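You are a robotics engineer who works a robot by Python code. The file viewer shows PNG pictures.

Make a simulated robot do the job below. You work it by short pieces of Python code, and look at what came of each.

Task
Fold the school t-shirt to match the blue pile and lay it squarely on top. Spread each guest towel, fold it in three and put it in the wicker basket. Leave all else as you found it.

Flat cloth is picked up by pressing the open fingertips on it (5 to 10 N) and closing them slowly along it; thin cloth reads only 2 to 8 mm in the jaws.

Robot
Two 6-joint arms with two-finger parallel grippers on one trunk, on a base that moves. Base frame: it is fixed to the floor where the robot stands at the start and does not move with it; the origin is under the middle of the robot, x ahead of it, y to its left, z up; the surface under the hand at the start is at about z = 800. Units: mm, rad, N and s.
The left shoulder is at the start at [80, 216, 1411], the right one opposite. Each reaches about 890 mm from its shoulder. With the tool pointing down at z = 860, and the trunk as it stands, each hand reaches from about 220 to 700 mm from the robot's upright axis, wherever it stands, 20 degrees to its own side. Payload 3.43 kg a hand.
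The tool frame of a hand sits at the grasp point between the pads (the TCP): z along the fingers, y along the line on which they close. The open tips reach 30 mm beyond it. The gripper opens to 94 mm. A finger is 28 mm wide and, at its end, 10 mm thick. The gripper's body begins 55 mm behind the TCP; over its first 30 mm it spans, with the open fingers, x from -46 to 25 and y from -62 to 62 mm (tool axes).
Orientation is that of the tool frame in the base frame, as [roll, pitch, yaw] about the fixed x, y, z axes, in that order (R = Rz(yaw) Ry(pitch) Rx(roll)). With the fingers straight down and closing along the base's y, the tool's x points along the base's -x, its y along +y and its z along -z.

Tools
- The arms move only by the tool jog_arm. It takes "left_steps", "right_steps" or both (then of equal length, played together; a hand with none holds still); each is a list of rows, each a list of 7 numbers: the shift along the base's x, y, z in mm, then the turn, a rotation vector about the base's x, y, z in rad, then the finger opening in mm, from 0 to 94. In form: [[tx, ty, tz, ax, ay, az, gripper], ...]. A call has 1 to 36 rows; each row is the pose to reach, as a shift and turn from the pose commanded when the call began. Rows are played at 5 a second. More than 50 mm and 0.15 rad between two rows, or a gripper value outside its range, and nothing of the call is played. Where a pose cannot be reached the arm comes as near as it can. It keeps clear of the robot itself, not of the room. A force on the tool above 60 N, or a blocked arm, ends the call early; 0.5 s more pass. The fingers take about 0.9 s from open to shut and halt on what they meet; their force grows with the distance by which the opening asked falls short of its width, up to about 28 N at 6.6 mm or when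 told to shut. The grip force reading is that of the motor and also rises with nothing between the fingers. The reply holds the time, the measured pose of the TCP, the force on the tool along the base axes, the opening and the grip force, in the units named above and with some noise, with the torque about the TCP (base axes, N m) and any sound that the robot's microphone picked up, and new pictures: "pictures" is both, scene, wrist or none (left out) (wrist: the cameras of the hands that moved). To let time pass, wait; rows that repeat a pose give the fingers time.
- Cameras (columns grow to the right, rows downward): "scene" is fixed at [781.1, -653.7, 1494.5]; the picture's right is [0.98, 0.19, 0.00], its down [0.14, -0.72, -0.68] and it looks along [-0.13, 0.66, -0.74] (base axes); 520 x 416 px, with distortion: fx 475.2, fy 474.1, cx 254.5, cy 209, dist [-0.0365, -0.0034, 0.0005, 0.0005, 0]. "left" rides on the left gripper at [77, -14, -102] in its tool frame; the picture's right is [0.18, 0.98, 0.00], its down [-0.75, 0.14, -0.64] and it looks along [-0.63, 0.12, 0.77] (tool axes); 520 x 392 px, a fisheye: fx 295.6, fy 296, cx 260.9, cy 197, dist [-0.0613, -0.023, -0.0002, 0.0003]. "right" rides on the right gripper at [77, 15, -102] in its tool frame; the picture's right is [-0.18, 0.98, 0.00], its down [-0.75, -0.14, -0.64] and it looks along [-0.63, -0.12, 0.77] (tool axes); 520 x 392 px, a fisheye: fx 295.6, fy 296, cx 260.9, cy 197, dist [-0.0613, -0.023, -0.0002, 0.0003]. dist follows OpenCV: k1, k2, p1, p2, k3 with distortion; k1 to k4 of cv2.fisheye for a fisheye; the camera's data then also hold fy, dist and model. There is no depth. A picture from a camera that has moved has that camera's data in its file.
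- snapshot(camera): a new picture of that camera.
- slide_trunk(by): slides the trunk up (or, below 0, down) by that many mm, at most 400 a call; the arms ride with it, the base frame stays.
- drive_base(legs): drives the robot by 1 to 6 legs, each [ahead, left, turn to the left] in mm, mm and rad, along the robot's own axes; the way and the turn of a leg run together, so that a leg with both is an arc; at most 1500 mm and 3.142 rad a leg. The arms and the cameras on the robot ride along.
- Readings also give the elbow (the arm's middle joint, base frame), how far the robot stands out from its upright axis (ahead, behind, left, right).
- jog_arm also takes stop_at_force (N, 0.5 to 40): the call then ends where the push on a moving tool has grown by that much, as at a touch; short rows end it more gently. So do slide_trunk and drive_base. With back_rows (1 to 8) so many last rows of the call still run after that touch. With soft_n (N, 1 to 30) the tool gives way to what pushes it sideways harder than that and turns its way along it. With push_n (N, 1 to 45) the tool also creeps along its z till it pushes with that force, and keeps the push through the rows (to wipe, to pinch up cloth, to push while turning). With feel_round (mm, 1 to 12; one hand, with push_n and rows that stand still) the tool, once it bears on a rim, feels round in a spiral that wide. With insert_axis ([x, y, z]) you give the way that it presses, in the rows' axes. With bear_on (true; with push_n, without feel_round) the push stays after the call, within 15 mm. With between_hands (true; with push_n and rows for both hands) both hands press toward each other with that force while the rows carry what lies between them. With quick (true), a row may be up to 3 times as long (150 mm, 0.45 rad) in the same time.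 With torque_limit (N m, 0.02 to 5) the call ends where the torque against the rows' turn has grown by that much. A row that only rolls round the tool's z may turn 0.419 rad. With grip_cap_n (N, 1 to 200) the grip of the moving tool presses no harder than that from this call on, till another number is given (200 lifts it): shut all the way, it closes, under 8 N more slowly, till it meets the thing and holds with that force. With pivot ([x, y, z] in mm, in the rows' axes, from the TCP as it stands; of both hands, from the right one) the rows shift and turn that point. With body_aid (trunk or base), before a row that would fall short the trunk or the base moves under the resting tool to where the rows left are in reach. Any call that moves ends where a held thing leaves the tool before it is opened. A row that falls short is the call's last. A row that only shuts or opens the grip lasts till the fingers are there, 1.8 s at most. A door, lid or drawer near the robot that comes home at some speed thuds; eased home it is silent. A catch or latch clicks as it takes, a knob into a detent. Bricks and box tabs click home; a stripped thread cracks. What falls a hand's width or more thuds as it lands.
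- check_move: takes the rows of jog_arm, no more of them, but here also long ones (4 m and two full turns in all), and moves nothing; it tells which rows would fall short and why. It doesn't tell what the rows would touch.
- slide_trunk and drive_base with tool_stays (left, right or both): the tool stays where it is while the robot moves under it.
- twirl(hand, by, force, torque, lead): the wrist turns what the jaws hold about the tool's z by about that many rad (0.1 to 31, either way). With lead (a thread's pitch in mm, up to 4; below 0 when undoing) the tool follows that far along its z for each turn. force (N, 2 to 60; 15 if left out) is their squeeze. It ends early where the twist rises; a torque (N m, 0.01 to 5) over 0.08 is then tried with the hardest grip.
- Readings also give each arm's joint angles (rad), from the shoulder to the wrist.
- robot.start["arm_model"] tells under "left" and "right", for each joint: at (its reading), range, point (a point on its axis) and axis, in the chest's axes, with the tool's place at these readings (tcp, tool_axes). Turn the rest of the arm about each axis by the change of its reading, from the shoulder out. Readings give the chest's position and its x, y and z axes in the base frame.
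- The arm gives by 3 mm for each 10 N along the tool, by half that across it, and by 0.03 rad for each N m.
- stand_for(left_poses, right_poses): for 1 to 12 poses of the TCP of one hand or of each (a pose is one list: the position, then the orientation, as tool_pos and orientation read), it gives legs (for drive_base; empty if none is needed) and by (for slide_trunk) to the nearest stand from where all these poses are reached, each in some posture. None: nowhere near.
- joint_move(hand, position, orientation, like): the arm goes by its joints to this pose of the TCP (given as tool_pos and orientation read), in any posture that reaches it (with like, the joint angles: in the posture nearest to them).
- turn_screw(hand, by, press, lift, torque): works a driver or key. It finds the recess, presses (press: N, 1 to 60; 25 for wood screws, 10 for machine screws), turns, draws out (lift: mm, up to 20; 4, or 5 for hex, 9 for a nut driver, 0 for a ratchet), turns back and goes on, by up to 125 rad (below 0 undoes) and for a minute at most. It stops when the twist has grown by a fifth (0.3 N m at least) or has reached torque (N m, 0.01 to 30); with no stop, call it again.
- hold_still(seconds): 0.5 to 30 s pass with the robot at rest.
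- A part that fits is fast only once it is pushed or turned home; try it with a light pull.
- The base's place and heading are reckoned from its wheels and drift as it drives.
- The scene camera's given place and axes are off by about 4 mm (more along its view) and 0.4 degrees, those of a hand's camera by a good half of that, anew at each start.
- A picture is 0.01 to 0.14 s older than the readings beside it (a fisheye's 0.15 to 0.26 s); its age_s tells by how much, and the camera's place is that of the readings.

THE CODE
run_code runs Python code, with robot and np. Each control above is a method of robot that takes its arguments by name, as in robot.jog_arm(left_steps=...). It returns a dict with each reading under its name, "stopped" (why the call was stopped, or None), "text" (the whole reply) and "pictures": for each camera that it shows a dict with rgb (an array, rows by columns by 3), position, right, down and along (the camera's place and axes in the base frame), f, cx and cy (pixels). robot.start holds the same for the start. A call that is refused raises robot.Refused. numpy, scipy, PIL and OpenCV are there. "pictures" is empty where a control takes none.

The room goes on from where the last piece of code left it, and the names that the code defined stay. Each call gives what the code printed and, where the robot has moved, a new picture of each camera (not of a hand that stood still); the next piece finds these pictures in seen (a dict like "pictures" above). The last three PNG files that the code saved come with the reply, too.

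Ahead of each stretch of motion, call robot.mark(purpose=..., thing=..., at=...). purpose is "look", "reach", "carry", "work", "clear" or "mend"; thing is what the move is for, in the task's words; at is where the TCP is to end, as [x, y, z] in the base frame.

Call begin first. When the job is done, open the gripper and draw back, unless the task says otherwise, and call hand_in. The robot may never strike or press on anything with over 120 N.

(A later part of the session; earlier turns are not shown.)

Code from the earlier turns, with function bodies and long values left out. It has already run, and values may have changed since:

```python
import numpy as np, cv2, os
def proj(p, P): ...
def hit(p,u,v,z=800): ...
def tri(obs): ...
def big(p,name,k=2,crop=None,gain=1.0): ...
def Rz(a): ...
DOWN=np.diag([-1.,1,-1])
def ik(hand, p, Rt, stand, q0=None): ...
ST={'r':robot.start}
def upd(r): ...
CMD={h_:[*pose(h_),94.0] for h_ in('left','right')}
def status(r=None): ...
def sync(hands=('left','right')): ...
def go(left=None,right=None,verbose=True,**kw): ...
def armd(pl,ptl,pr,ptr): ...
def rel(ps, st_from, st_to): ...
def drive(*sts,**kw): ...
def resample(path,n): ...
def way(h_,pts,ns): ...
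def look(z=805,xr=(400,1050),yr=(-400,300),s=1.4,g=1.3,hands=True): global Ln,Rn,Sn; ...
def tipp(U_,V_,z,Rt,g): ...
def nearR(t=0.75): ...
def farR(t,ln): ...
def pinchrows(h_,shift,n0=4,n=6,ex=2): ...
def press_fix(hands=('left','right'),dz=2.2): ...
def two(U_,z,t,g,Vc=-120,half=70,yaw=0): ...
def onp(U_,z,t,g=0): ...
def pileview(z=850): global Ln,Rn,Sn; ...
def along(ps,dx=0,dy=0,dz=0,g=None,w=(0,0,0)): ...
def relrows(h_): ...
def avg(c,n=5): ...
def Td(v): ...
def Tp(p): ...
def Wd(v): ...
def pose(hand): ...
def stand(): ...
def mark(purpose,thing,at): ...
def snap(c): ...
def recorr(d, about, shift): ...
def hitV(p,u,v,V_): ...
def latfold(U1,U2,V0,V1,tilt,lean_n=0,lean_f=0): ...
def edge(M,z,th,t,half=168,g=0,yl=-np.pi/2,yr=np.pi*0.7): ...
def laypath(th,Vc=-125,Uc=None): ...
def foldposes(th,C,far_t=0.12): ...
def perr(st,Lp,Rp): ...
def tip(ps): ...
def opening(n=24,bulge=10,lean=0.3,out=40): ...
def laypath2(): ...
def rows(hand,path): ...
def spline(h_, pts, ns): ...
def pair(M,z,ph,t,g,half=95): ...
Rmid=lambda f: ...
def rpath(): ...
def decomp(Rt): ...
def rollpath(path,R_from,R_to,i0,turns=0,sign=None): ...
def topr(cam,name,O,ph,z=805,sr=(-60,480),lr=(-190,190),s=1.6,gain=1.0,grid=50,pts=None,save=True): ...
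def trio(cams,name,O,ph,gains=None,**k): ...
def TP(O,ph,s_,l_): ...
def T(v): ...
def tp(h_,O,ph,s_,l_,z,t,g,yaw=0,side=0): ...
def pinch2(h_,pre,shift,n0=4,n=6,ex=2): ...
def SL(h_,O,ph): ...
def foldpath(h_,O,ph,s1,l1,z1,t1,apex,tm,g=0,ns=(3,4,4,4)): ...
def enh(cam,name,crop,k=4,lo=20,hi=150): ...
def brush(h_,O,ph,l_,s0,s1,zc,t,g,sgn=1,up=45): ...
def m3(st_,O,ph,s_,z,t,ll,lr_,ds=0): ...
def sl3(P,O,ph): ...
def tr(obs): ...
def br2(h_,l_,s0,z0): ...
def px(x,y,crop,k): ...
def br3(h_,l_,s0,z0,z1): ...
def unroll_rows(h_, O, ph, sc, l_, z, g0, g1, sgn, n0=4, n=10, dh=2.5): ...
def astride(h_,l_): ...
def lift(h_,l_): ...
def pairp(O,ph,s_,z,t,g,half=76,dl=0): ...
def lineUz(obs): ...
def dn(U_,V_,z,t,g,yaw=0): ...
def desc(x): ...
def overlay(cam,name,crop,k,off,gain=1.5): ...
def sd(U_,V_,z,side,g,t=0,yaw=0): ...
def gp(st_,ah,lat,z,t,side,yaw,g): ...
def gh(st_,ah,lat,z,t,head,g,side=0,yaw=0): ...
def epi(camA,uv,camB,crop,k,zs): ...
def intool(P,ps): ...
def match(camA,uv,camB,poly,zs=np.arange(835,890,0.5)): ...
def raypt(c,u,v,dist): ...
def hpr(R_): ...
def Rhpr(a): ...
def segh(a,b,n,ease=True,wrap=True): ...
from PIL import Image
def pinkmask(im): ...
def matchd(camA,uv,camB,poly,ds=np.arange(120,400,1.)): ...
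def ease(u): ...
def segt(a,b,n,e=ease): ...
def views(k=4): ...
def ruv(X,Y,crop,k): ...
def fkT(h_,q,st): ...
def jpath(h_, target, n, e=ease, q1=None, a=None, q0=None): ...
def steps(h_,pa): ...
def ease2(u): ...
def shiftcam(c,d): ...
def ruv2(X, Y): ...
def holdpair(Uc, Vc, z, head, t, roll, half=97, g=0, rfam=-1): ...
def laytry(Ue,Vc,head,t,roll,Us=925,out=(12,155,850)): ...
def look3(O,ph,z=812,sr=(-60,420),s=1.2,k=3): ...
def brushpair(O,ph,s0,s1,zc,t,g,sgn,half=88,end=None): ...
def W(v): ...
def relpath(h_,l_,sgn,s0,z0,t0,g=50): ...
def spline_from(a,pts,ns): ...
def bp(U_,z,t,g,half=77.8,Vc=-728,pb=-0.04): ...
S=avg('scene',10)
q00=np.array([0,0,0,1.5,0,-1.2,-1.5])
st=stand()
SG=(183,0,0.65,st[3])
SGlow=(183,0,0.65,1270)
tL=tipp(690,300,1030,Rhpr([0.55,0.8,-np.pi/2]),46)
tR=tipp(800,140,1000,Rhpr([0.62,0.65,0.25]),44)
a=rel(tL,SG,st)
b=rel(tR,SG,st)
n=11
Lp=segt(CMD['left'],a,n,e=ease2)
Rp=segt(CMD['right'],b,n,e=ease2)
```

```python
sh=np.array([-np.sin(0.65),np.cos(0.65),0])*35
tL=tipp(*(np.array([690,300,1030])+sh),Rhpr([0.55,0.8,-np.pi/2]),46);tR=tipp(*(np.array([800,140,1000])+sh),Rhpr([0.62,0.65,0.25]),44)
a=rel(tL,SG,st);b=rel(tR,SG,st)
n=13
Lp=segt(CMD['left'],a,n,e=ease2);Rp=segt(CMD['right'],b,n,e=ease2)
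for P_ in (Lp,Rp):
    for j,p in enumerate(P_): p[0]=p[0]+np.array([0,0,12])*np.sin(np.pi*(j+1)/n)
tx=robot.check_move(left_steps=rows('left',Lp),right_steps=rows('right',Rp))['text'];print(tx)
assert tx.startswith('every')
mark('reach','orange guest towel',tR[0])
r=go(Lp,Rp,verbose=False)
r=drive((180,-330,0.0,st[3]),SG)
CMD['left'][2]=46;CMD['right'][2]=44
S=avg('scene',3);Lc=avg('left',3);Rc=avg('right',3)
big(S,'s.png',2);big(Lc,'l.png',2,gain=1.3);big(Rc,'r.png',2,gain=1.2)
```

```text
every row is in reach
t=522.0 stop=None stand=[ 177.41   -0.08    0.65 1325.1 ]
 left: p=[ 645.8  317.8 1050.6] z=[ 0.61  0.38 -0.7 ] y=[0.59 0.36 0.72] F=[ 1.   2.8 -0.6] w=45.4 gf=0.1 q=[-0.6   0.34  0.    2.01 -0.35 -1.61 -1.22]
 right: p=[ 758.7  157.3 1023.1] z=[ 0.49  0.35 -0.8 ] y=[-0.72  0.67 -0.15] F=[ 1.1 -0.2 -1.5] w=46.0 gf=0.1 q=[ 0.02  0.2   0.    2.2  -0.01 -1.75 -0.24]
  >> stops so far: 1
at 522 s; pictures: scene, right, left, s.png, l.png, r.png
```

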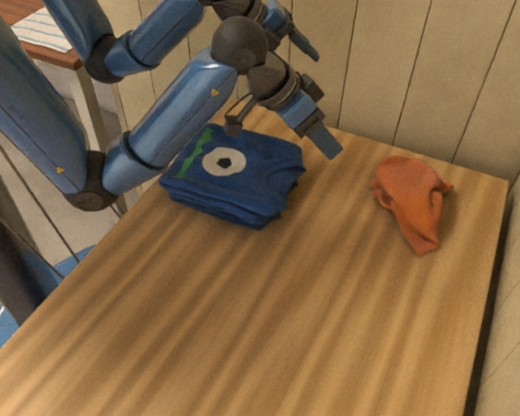

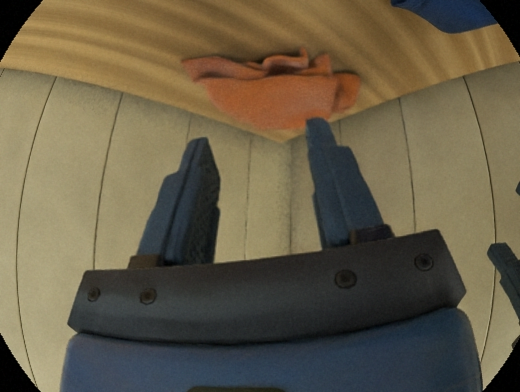

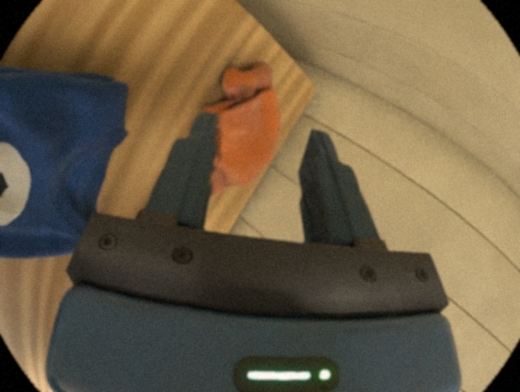

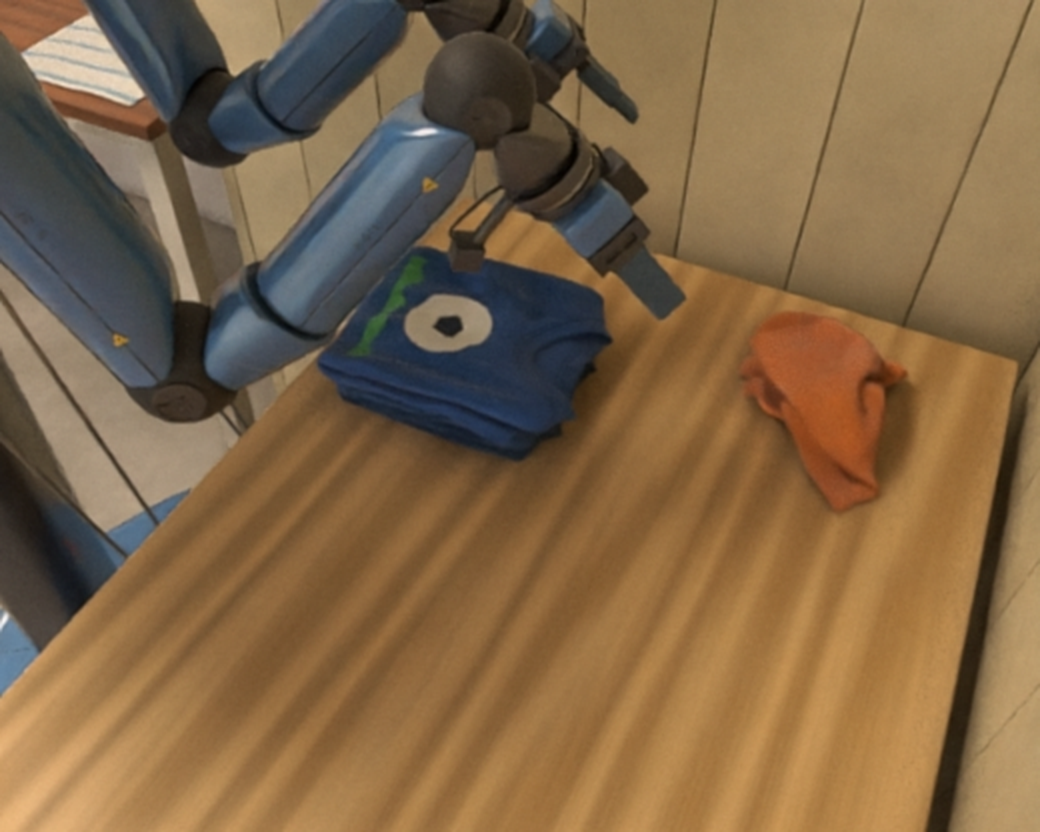

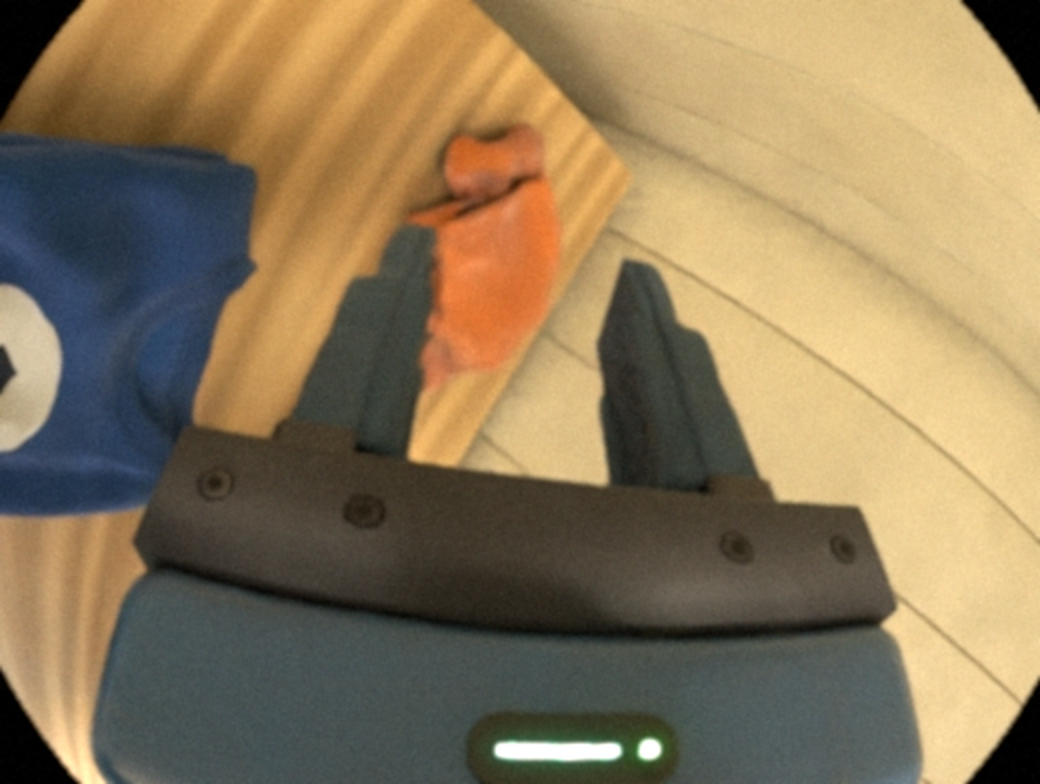

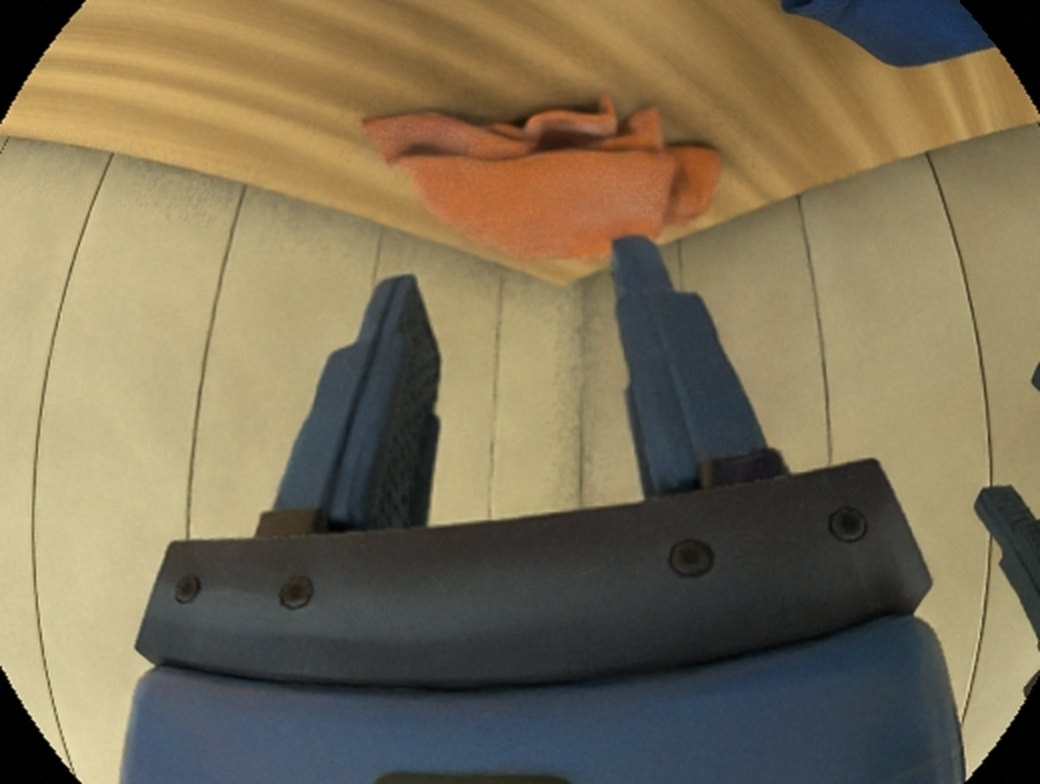

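```python
S=avg('scene',8);Lc=avg('left',8);Rc=avg('right',8)
a=Rc['rgb'][::-1,::-1][240:360,140:350];Image.fromarray(np.clip(a*1.25,0,255).astype(np.uint8)).resize((210*5,120*5),Image.BICUBIC).save('r.png')
a=np.rot90(Lc['rgb'][50:210,190:300],1);Image.fromarray(np.clip(a*1.3,0,255).astype(np.uint8)).resize((160*6,110*6),Image.BICUBIC).save('l.png')
print('C1',tri([(S,419,255.5),(Rc,181.5,60)]))
print('C2',tri([(S,375,170),(Rc,336,76),(Lc,220,111)]))
print('table corner',hit(Lc,315,90,800),hit(Rc,283,143,800),hit(S,508.5,180,800))
```

```text
C1 (array([960.98705024, 175.04368344, 809.97583351]), [0.3670838580532811, 0.36708385805327265])
C2 (array([829.65323563, 326.45371134, 838.16274484]), [3.128304499046628, 3.174301576996285, 2.964684896856249])
table corner [1093.01558427  470.86424185  800.        ] [1100.6111672   481.13359002  800.        ] [1084.17442951  468.99099371  800.        ]
at 522 s; pictures: r.png, l.png
```

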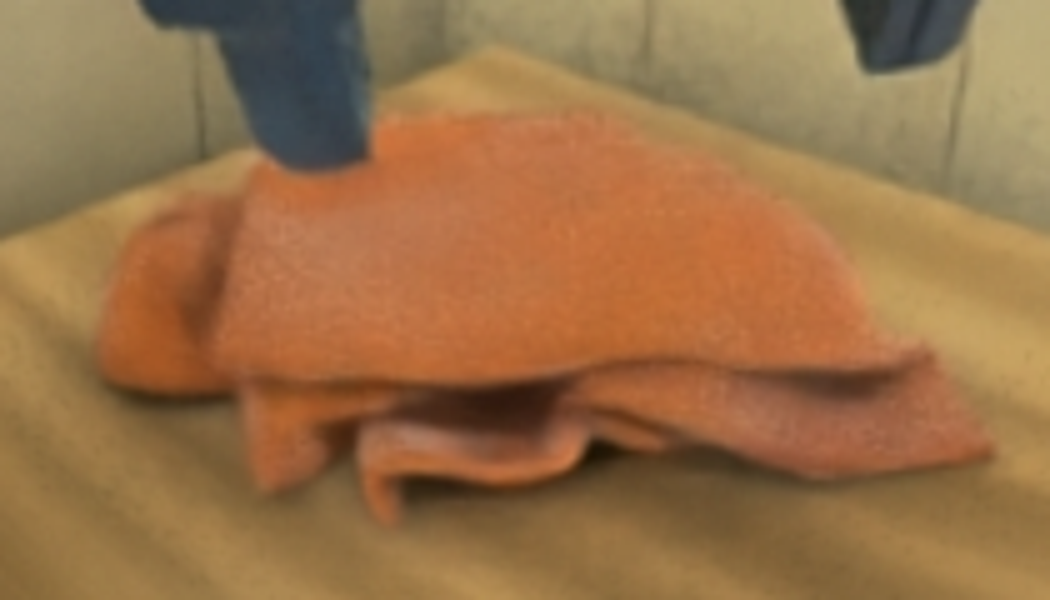

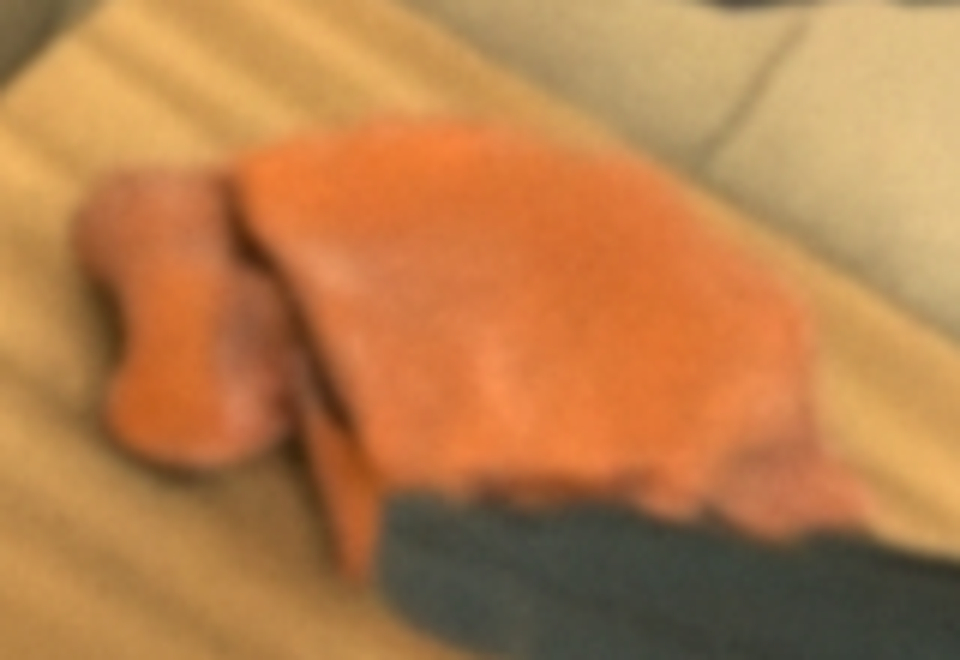

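```python
a=tipp(785,297,955,Rhpr([0.55,0.9,-np.pi/2]),46);b=tipp(912,178,935,Rhpr([0.73,0.42,0]),44)
Lp=segt(CMD['left'],a,9,e=ease2);Rp=segt(CMD['right'],b,9,e=ease2)
tx=robot.check_move(left_steps=rows('left',Lp),right_steps=rows('right',Rp))['text'];print(tx)
assert tx.startswith('every')
mark('reach','orange guest towel',a[0]-[0,0,55])
r=go(Lp,Rp,verbose=False)
r=upd(robot.slide_trunk(by=-55));sync();status();CMD['left'][2]=46;CMD['right'][2]=44
S=avg('scene',6);Lc=avg('left',8);Rc=avg('right',8)
Image.fromarray(np.clip(Rc['rgb'][::-1,::-1][120:392,60:480]*1.25,0,255).astype(np.uint8)).resize((420*3,272*3),Image.BICUBIC).save('r.png')
Image.fromarray(np.clip(np.rot90(Lc['rgb'][0:280,130:400],1)*1.3,0,255).astype(np.uint8)).resize((280*4,270*4),Image.BICUBIC).save('l.png')
```

```text
every row is in reach
t=525.4 stop=None stand=[ 177.48   -0.37    0.65 1270.3 ]
 left: p=[765.4 283.9 919. ] z=[ 0.67  0.41 -0.63] y=[0.53 0.33 0.78] F=[2.9 3.1 0. ] w=45.4 gf=0.0 q=[-0.69  0.5   0.    1.43 -0.49 -1.17 -0.97]
 right: p=[902.8 168.4 907.7] z=[ 0.31  0.27 -0.91] y=[-0.67  0.74  0.  ] F=[-0.6 -0.2  0.5] w=46.0 gf=0.1 q=[ 0.18  0.55  0.    1.5   0.11 -1.64 -0.23]
at 525 s; pictures: scene, right, left, r.png, l.png
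```

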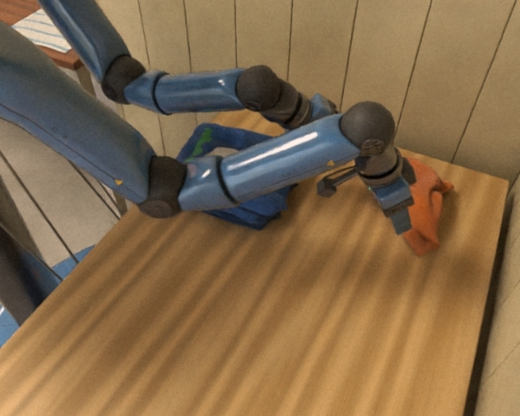

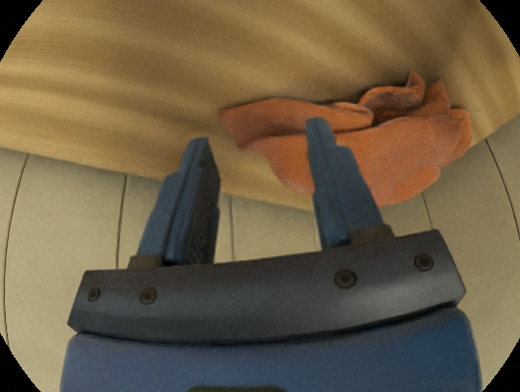

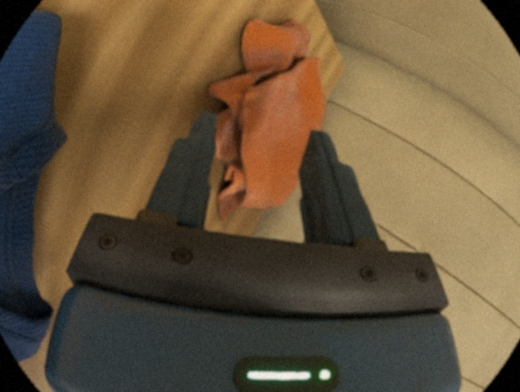

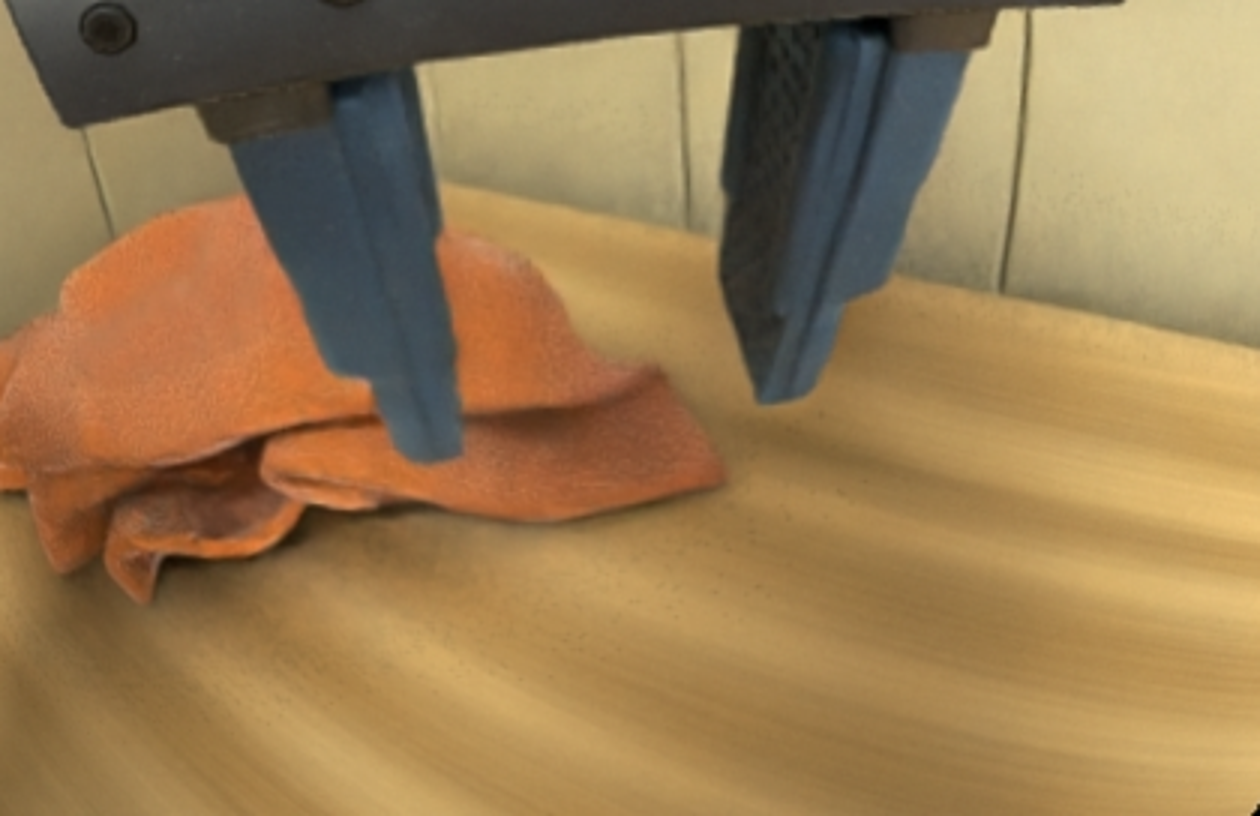

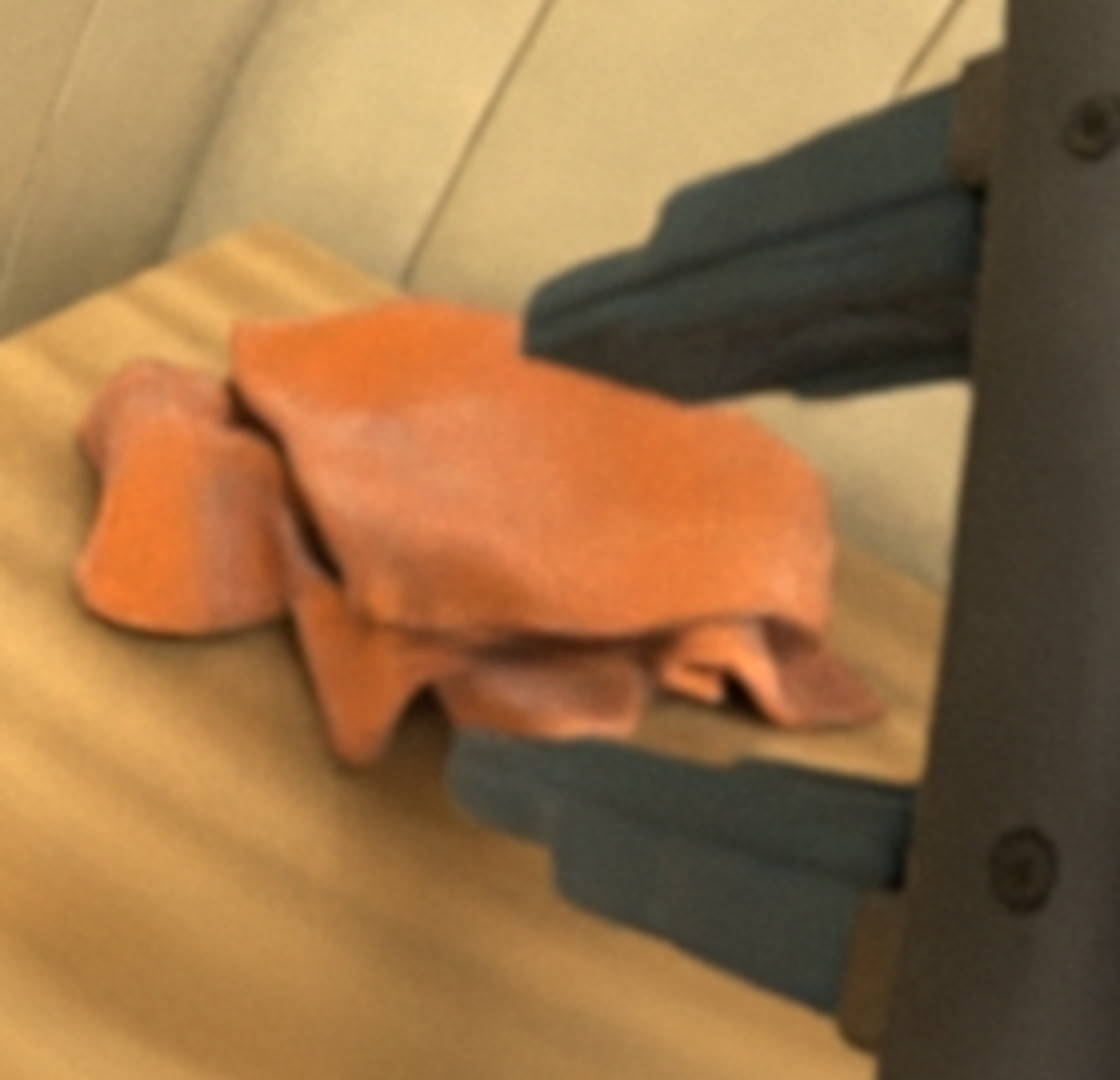

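```python
def ruv3(X,Y): 
    x,y=px(X,Y,(60,120),3);return (519-x,391-y)
for nm,XY,z in [('C1',(724,484),807),('fold',(660,368),808),('hem1',(540,520),806),('hem2',(430,503),812),('flap1',(580,402),822),('flap2',(465,412),830)]:
    print(nm,hit(Rc,*ruv3(*XY),z).round(1))
S=avg('scene',6)
print(tri([(S,419,255.5),(Rc,*ruv3(724,484))]))
print(tri([(S,439.5,246.5),(Rc,*ruv3(660,368))]))
print('C2',tri([(Lc,130+269-(605+.5)/4+.5,(348+.5)/4-.5),(Rc,*ruv3(3,460))]))
trio([Rc],'t.png',(961,177),np.radians(133),sr=(-50,140),lr=(-110,70),s=4,z=808,grid=25,gains=[1.3])
```

```text
C1 [965.2 177.3 807. ]
fold [1003.4  217.7  808. ]
hem1 [932.5 213.7 806. ]
hem2 [918.4 238.1 812. ]
flap1 [963.1 219.6 822. ]
flap2 [937.2 237.5 830. ]
(array([961.09167094, 174.93635697, 810.60986002]), [0.7224136315354084, 0.7224136315354964])
(array([989.39552205, 207.99953209, 817.8058701 ]), [2.292494741299968, 2.2924947412999233])
C2 (array([836.78670063, 331.0671245 , 837.87938654]), [0.4981093791763325, 0.4981093791761923])
at 525 s; pictures: t.png
```

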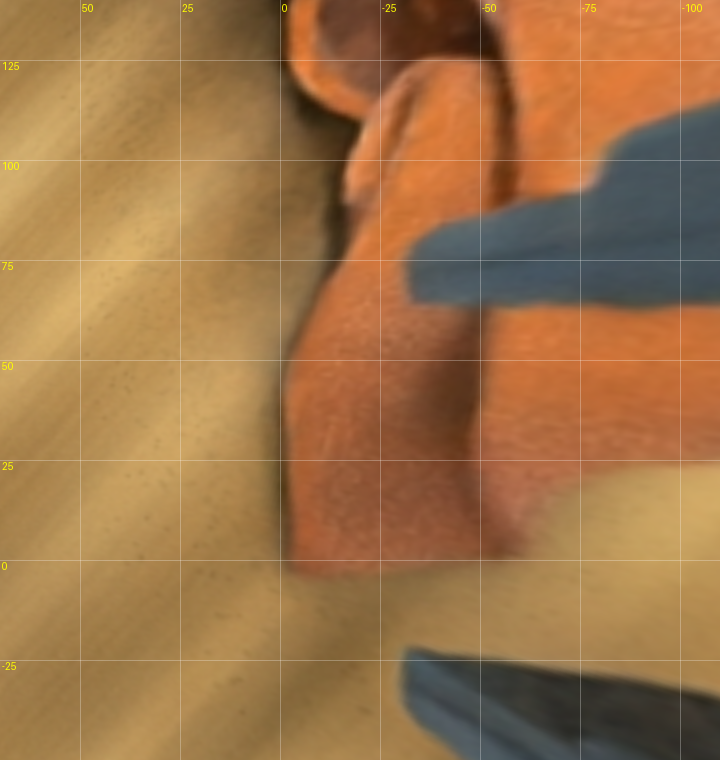

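```python
O1=(961,176);p1=np.radians(133);d1=np.array([np.cos(p1),np.sin(p1),0])
Pc=TP(O1,p1,30,-14);print(Pc)
Rpin=Rhpr([p1-np.pi/2,0.1,0]);st=stand()
for ch in (1240,1220,1205):
    s_=(st[0],st[1],st[2],ch)
    b=tipp(*Pc,802,Rpin,42);qr,er,pr_=ik('right',b[0],b[1],s_,np.array(ST['r']['right_joint angles']))
    ql,el,pl=ik('left',CMD['left'][0],CMD['left'][1],s_,np.array(ST['r']['left_joint angles']))
    print(ch,qr.round(2),round(er,1),[p.round() for p in pr_[3:6]],ql.round(2),[p.round() for p in pl[3:6]])
```

```text
[950.77900102 207.48858809]
1240 [ 0.13  1.03  0.    0.5   0.02 -1.44 -0.24] 0.0 [array([ 658.,   37., 1085.]), array([ 746.,   86., 1044.]), array([ 934.,  191., 1036.])] [-0.68  0.53  0.    1.48 -0.48 -1.24 -1.01] [array([326., 212., 946.]), array([434., 208., 956.]), array([ 629.,  200., 1047.])]
1220 [ 0.13  1.01  0.    0.61  0.02 -1.52 -0.24] 0.0 [array([ 656.,   35., 1059.]), array([ 746.,   86., 1026.]), array([ 934.,  191., 1036.])] [-0.68  0.55  0.    1.51 -0.47 -1.29 -1.03] [array([332., 211., 930.]), array([439., 207., 945.]), array([ 629.,  200., 1047.])]
1205 [ 0.13  1.    0.    0.66  0.02 -1.57 -0.24] 0.0 [array([ 655.,   35., 1042.]), array([ 746.,   86., 1015.]), array([ 934.,  191., 1036.])] [-0.68  0.56  0.    1.53 -0.46 -1.32 -1.05] [array([336., 211., 919.]), array([443., 207., 938.]), array([ 629.,  200., 1047.])]
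at 525 s; pictures: none, as the robot has not moved
```

```python
b=tipp(*Pc,814,Rpin,42)
mark('reach','orange guest towel',b[0])
r=upd(robot.slide_trunk(by=-35,tool_stays='left'));sync();CMD['left'][2]=46;CMD['right'][2]=44
mid=tipp(*(Pc+np.array([-10,-9])),838,Rhpr([p1-np.pi/2,0.17,0]),42)
Rp=spline('right',[mid,b],[4,3])
tx=robot.check_move(right_steps=rows('right',Rp))['text'];print(tx)
assert tx.startswith('every')
r=go(None,Rp)
Rc=avg('right',4)
Image.fromarray(np.clip(Rc['rgb'][::-1,::-1][150:392,80:440]*1.35,0,255).astype(np.uint8)).resize((360*3,242*3),Image.BICUBIC).save('r.png')
```

```text
every row is in reach
t=528.6 stop=None stand=[ 177.38   -0.4     0.65 1234.8 ]
 left: p=[765.  283.7 918.8] z=[ 0.67  0.41 -0.63] y=[0.53 0.33 0.78] F=[ 2.5  2.4 -0.5] w=45.4 gf=0.2 q=[-0.69  0.53  0.    1.5  -0.47 -1.26 -1.02]
 right: p=[948.9 205.9 843.3] z=[ 0.07  0.07 -1.  ] y=[-0.68  0.73 -0.  ] F=[-0.4 -0.   1.1] w=43.0 gf=0.2 q=[ 0.14  0.98  0.    0.65  0.02 -1.54 -0.23]
  >> right joints allow a turn about the tool's z of: [3.142, -2.793]
  >> stops so far: 1
at 529 s; pictures: scene, right, r.png
```

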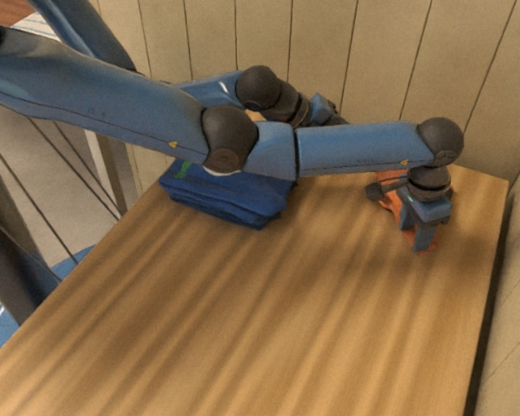

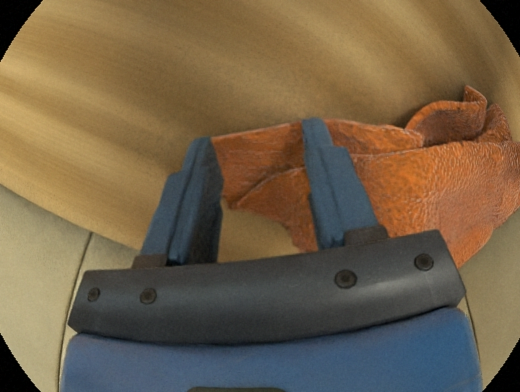

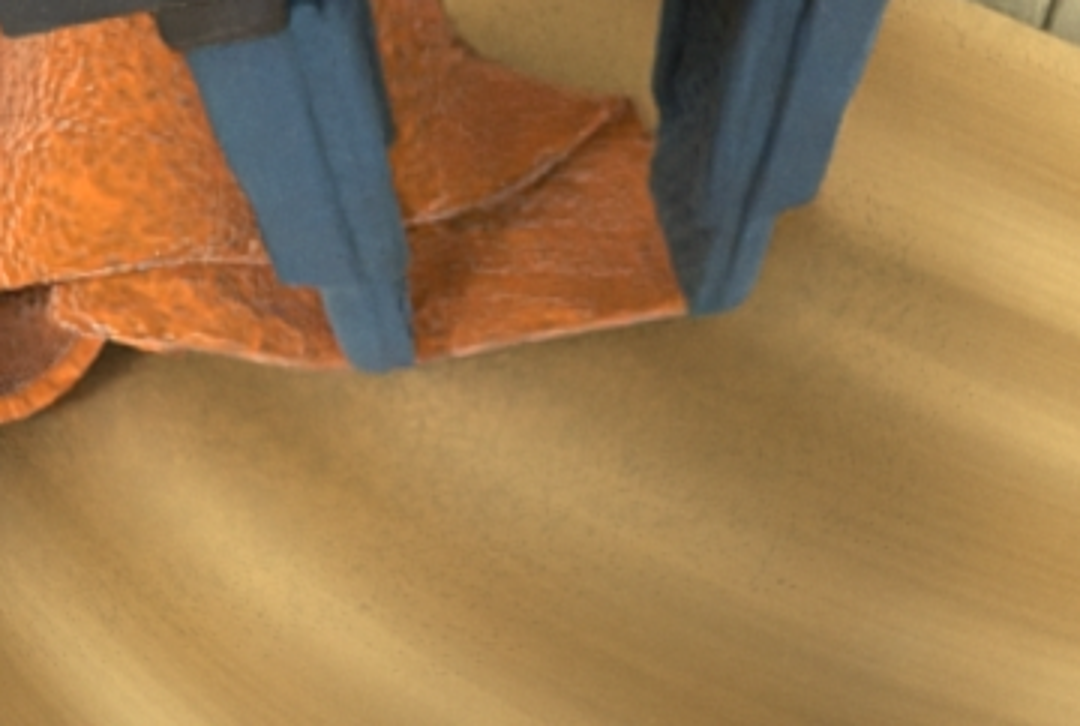

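```python
def ruv4(X,Y): 
    x,y=px(X,Y,(80,150),3);return (519-x,391-y)
ps=pose('right')
for nm,XY,z in [('hem@outer',(685,310),809),('hem@inner',(420,360),808),('fold',(628,100),816),('short',(650,135),812),('flap',(410,222),822)]:
    P_=hit(Rc,*ruv4(*XY),z);print(nm,sl3(P_,O1,p1),intool(P_,ps))
u,v,_=proj(Rc,np.array([961.1,175,810.]));print((519-u-80+.5)*3,(391-v-150+.5)*3)
print(sl3(tip(ps),O1,p1))
```

```text
hem@outer [  5.7  -5.1 809. ] [  9.7 -24.4   3.5]
hem@inner [ 52.2  -4.6 808. ] [10.3 22.1  4.4]
fold [  4.2 -52.3 816. ] [-37.9 -25.9   1.2]
short [  1.1 -45.5 812. ] [-30.7 -28.9   4.6]
flap [ 50.3 -23.6 822. ] [-9.9 20.2 -7.6]
730.7223875119957 326.6228827545315
[ 30.1 -14.5 813.4]
at 529 s; pictures: none, as the robot has not moved
```

```python
l1=np.array([-np.sin(p1),np.cos(p1),0]);CMD['right'][2]=43
mark('work','orange guest towel',CMD['right'][0]+20*d1)
r=go(None,pinch2('right',3*d1+4*l1,19*d1,n0=6),push_n=7)
press_fix(['right'])
Rc=avg('right',3)
Image.fromarray(np.clip(Rc['rgb'][::-1,::-1][150:392,80:440]*1.35,0,255).astype(np.uint8)).resize((360*3,242*3),Image.BICUBIC).save('r.png')
```

```text
t=531.5 stop=None stand=[ 177.5    -0.47    0.65 1234.8 ]
 left: p=[764.7 283.4 919.1] z=[ 0.67  0.41 -0.63] y=[0.53 0.33 0.78] F=[ 2.6  2.3 -0.6] w=45.4 gf=0.1 q=[-0.69  0.53  0.    1.5  -0.47 -1.26 -1.02]
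 right: p=[932.9 219.7 833.7] z=[ 0.07  0.06 -1.  ] y=[-0.68  0.73 -0.  ] F=[ 1.5 -2.7  7.4] w=4.0 gf=28.2 q=[ 0.11  0.94  0.    0.7   0.02 -1.54 -0.2 ]
  >> right joints allow a turn about the tool's z of: [3.142, -2.793]
  >> stops so far: 1
at 532 s; pictures: scene, right, r.png
```

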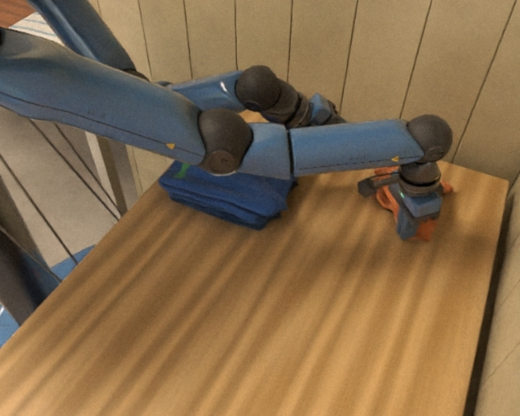

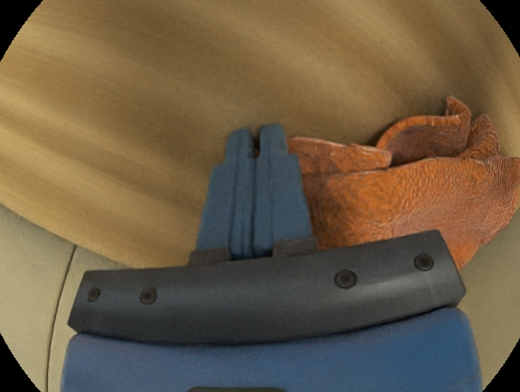

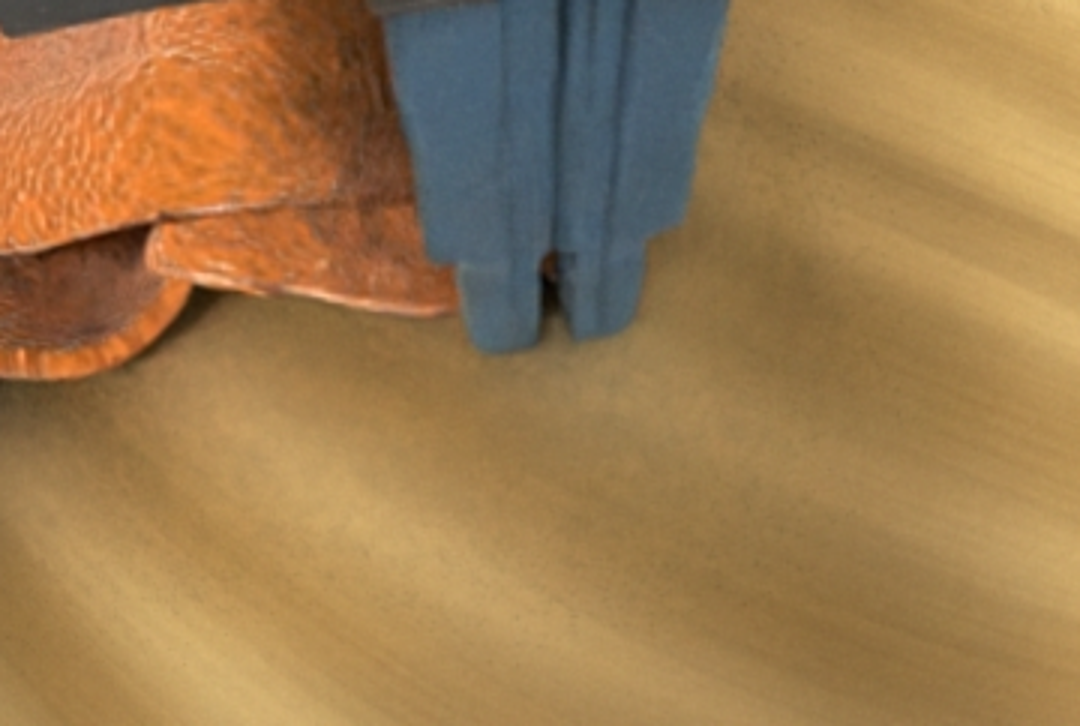

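```python
hdg=p1-np.pi/2
WP=[tipp(933,223,835,Rhpr([hdg,0.16,0]),0),tipp(918,236,920,Rhpr([hdg,0.45,0]),0),tipp(895,255,1000,Rhpr([hdg,0.72,0]),0)]
Rp=spline('right',WP,[3,5,5])
tx=robot.check_move(right_steps=rows('right',Rp))['text'];print(tx)
assert tx.startswith('every')
mark('work','orange guest towel',Rp[-1][0])
r=go(None,Rp)
S=avg('scene',3);Lc=avg('left',4);Rc=avg('right',3)
big(S,'s.png',5,(300,60,500,280),1.2)
Image.fromarray(np.clip(np.rot90(Lc['rgb'][0:280,130:520],1)*1.3,0,255).astype(np.uint8)).resize((280*3,390*3),Image.BICUBIC).save('l.png')
Image.fromarray(np.clip(Rc['rgb'][::-1,::-1][120:392,60:480]*1.25,0,255).astype(np.uint8)).resize((420*2,272*2),Image.BICUBIC).save('r.png')
```

```text
every row is in reach
t=534.7 stop=None stand=[ 177.38   -0.4     0.65 1234.7 ]
 left: p=[765.3 283.9 918.5] z=[ 0.66  0.41 -0.63] y=[0.53 0.33 0.78] F=[ 3.1  1.5 -0.4] w=45.4 gf=0.1 q=[-0.69  0.53  0.    1.5  -0.47 -1.26 -1.02]
 right: p=[ 879.2  241.8 1021.2] z=[ 0.48  0.45 -0.75] y=[-0.68  0.73 -0.  ] F=[ 1.4 -0.1 -0.9] w=4.0 gf=28.5 q=[ 0.06  0.64  0.    1.76  0.1  -1.69 -0.11]
  >> right joints allow a turn about the tool's z of: [2.967, -2.793]
  >> stops so far: 1
at 535 s; pictures: scene, right, s.png, l.png, r.png
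```

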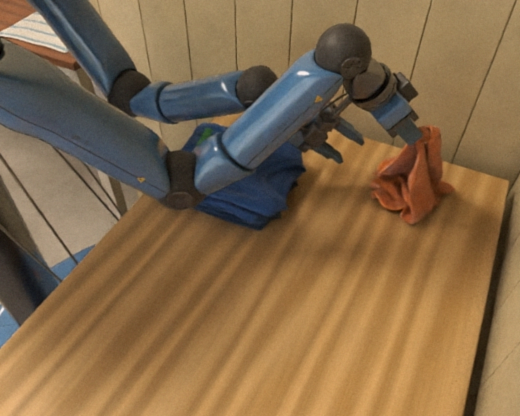

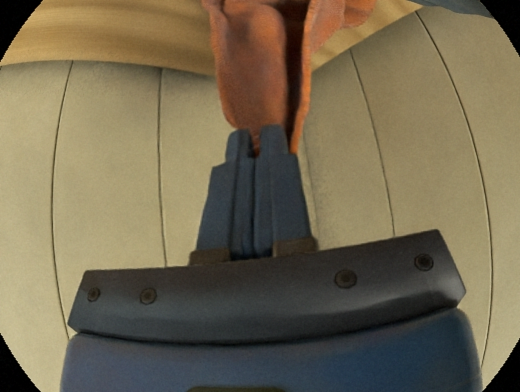

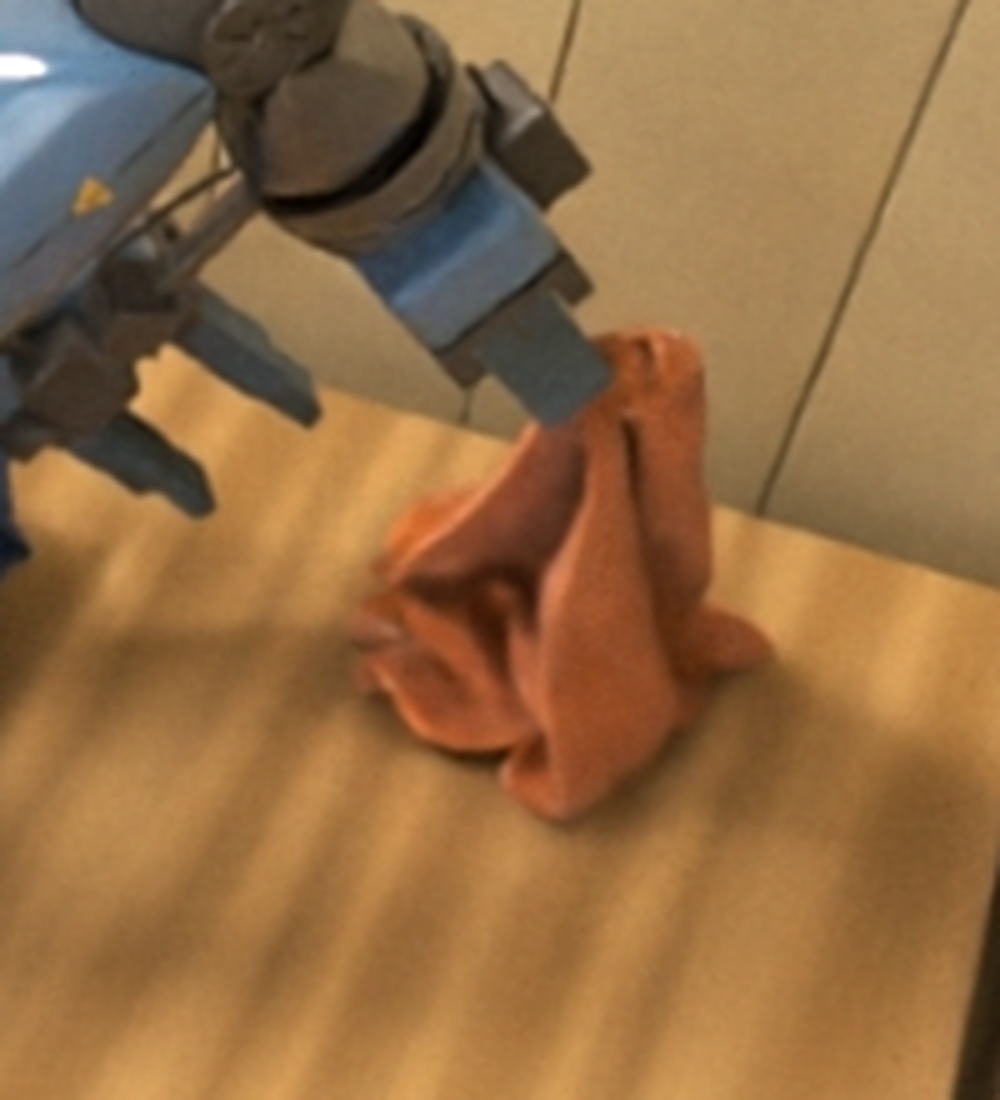

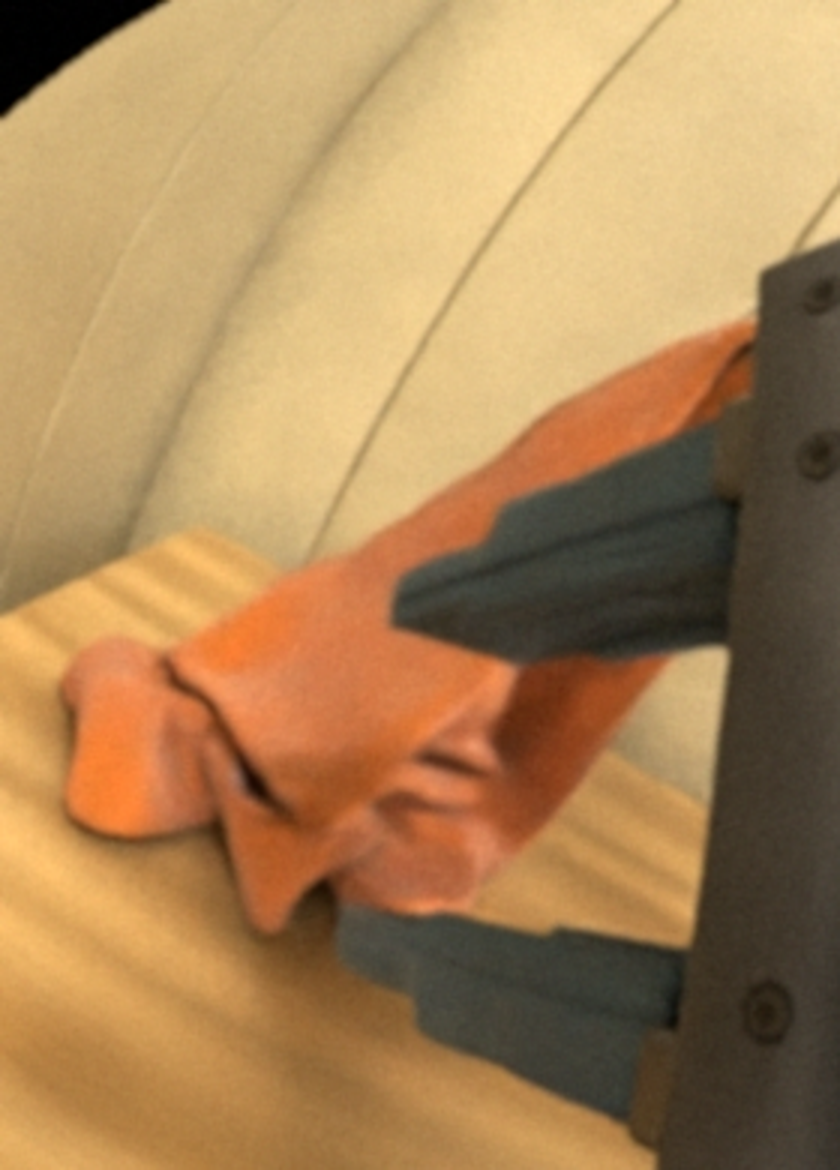

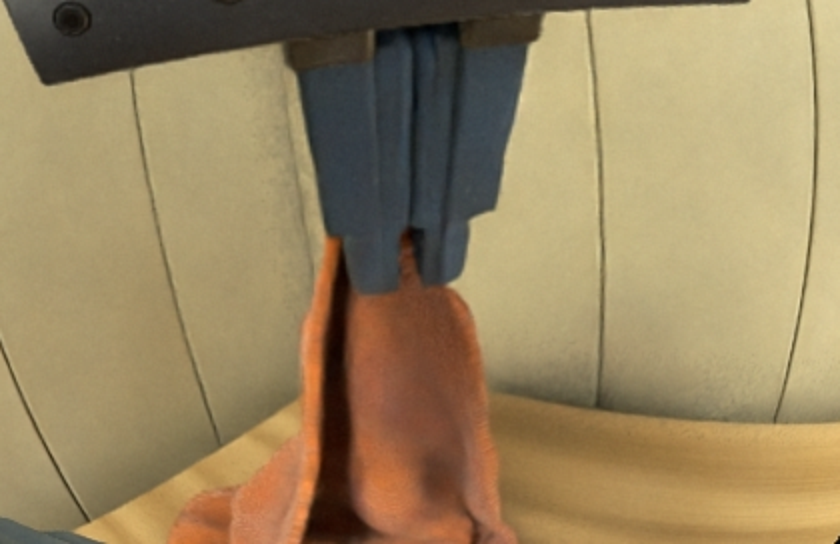

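```python
mark('work','orange guest towel',CMD['right'][0]+[0,0,95])
r=upd(robot.slide_trunk(by=95,tool_stays='left'));sync();CMD['left'][2]=46;CMD['right'][2]=0;status()
def look_o():
    S=avg('scene',4);Lc=avg('left',5);Rc=avg('right',4)
    big(S,'s.png',5,(300,40,500,260),1.2)
    Image.fromarray(np.clip(np.rot90(Lc['rgb'][0:280,130:520],1)*1.3,0,255).astype(np.uint8)).resize((280*3,390*3),Image.BICUBIC).save('l.png')
    Image.fromarray(np.clip(Rc['rgb'][::-1,::-1][120:392,60:480]*1.25,0,255).astype(np.uint8)).resize((420*2,272*2),Image.BICUBIC).save('r.png')
    return S,Lc,Rc
S,Lc,Rc=look_o()
```

```text
t=536.8 stop=None stand=[ 177.38   -0.4     0.65 1330.1 ]
 left: p=[765.4 283.7 918.4] z=[ 0.67  0.41 -0.63] y=[0.53 0.33 0.78] F=[ 2.7  1.9 -0.3] w=45.4 gf=0.1 q=[-0.69  0.47  0.    1.29 -0.53 -1.02 -0.88]
 right: p=[ 879.5  241.6 1116.1] z=[ 0.48  0.45 -0.75] y=[-0.68  0.73 -0.  ] F=[ 2.3 -1.1 -0.7] w=4.0 gf=28.2 q=[ 0.06  0.64  0.    1.76  0.1  -1.69 -0.11]
at 537 s; pictures: scene, right, s.png, l.png, r.png
```

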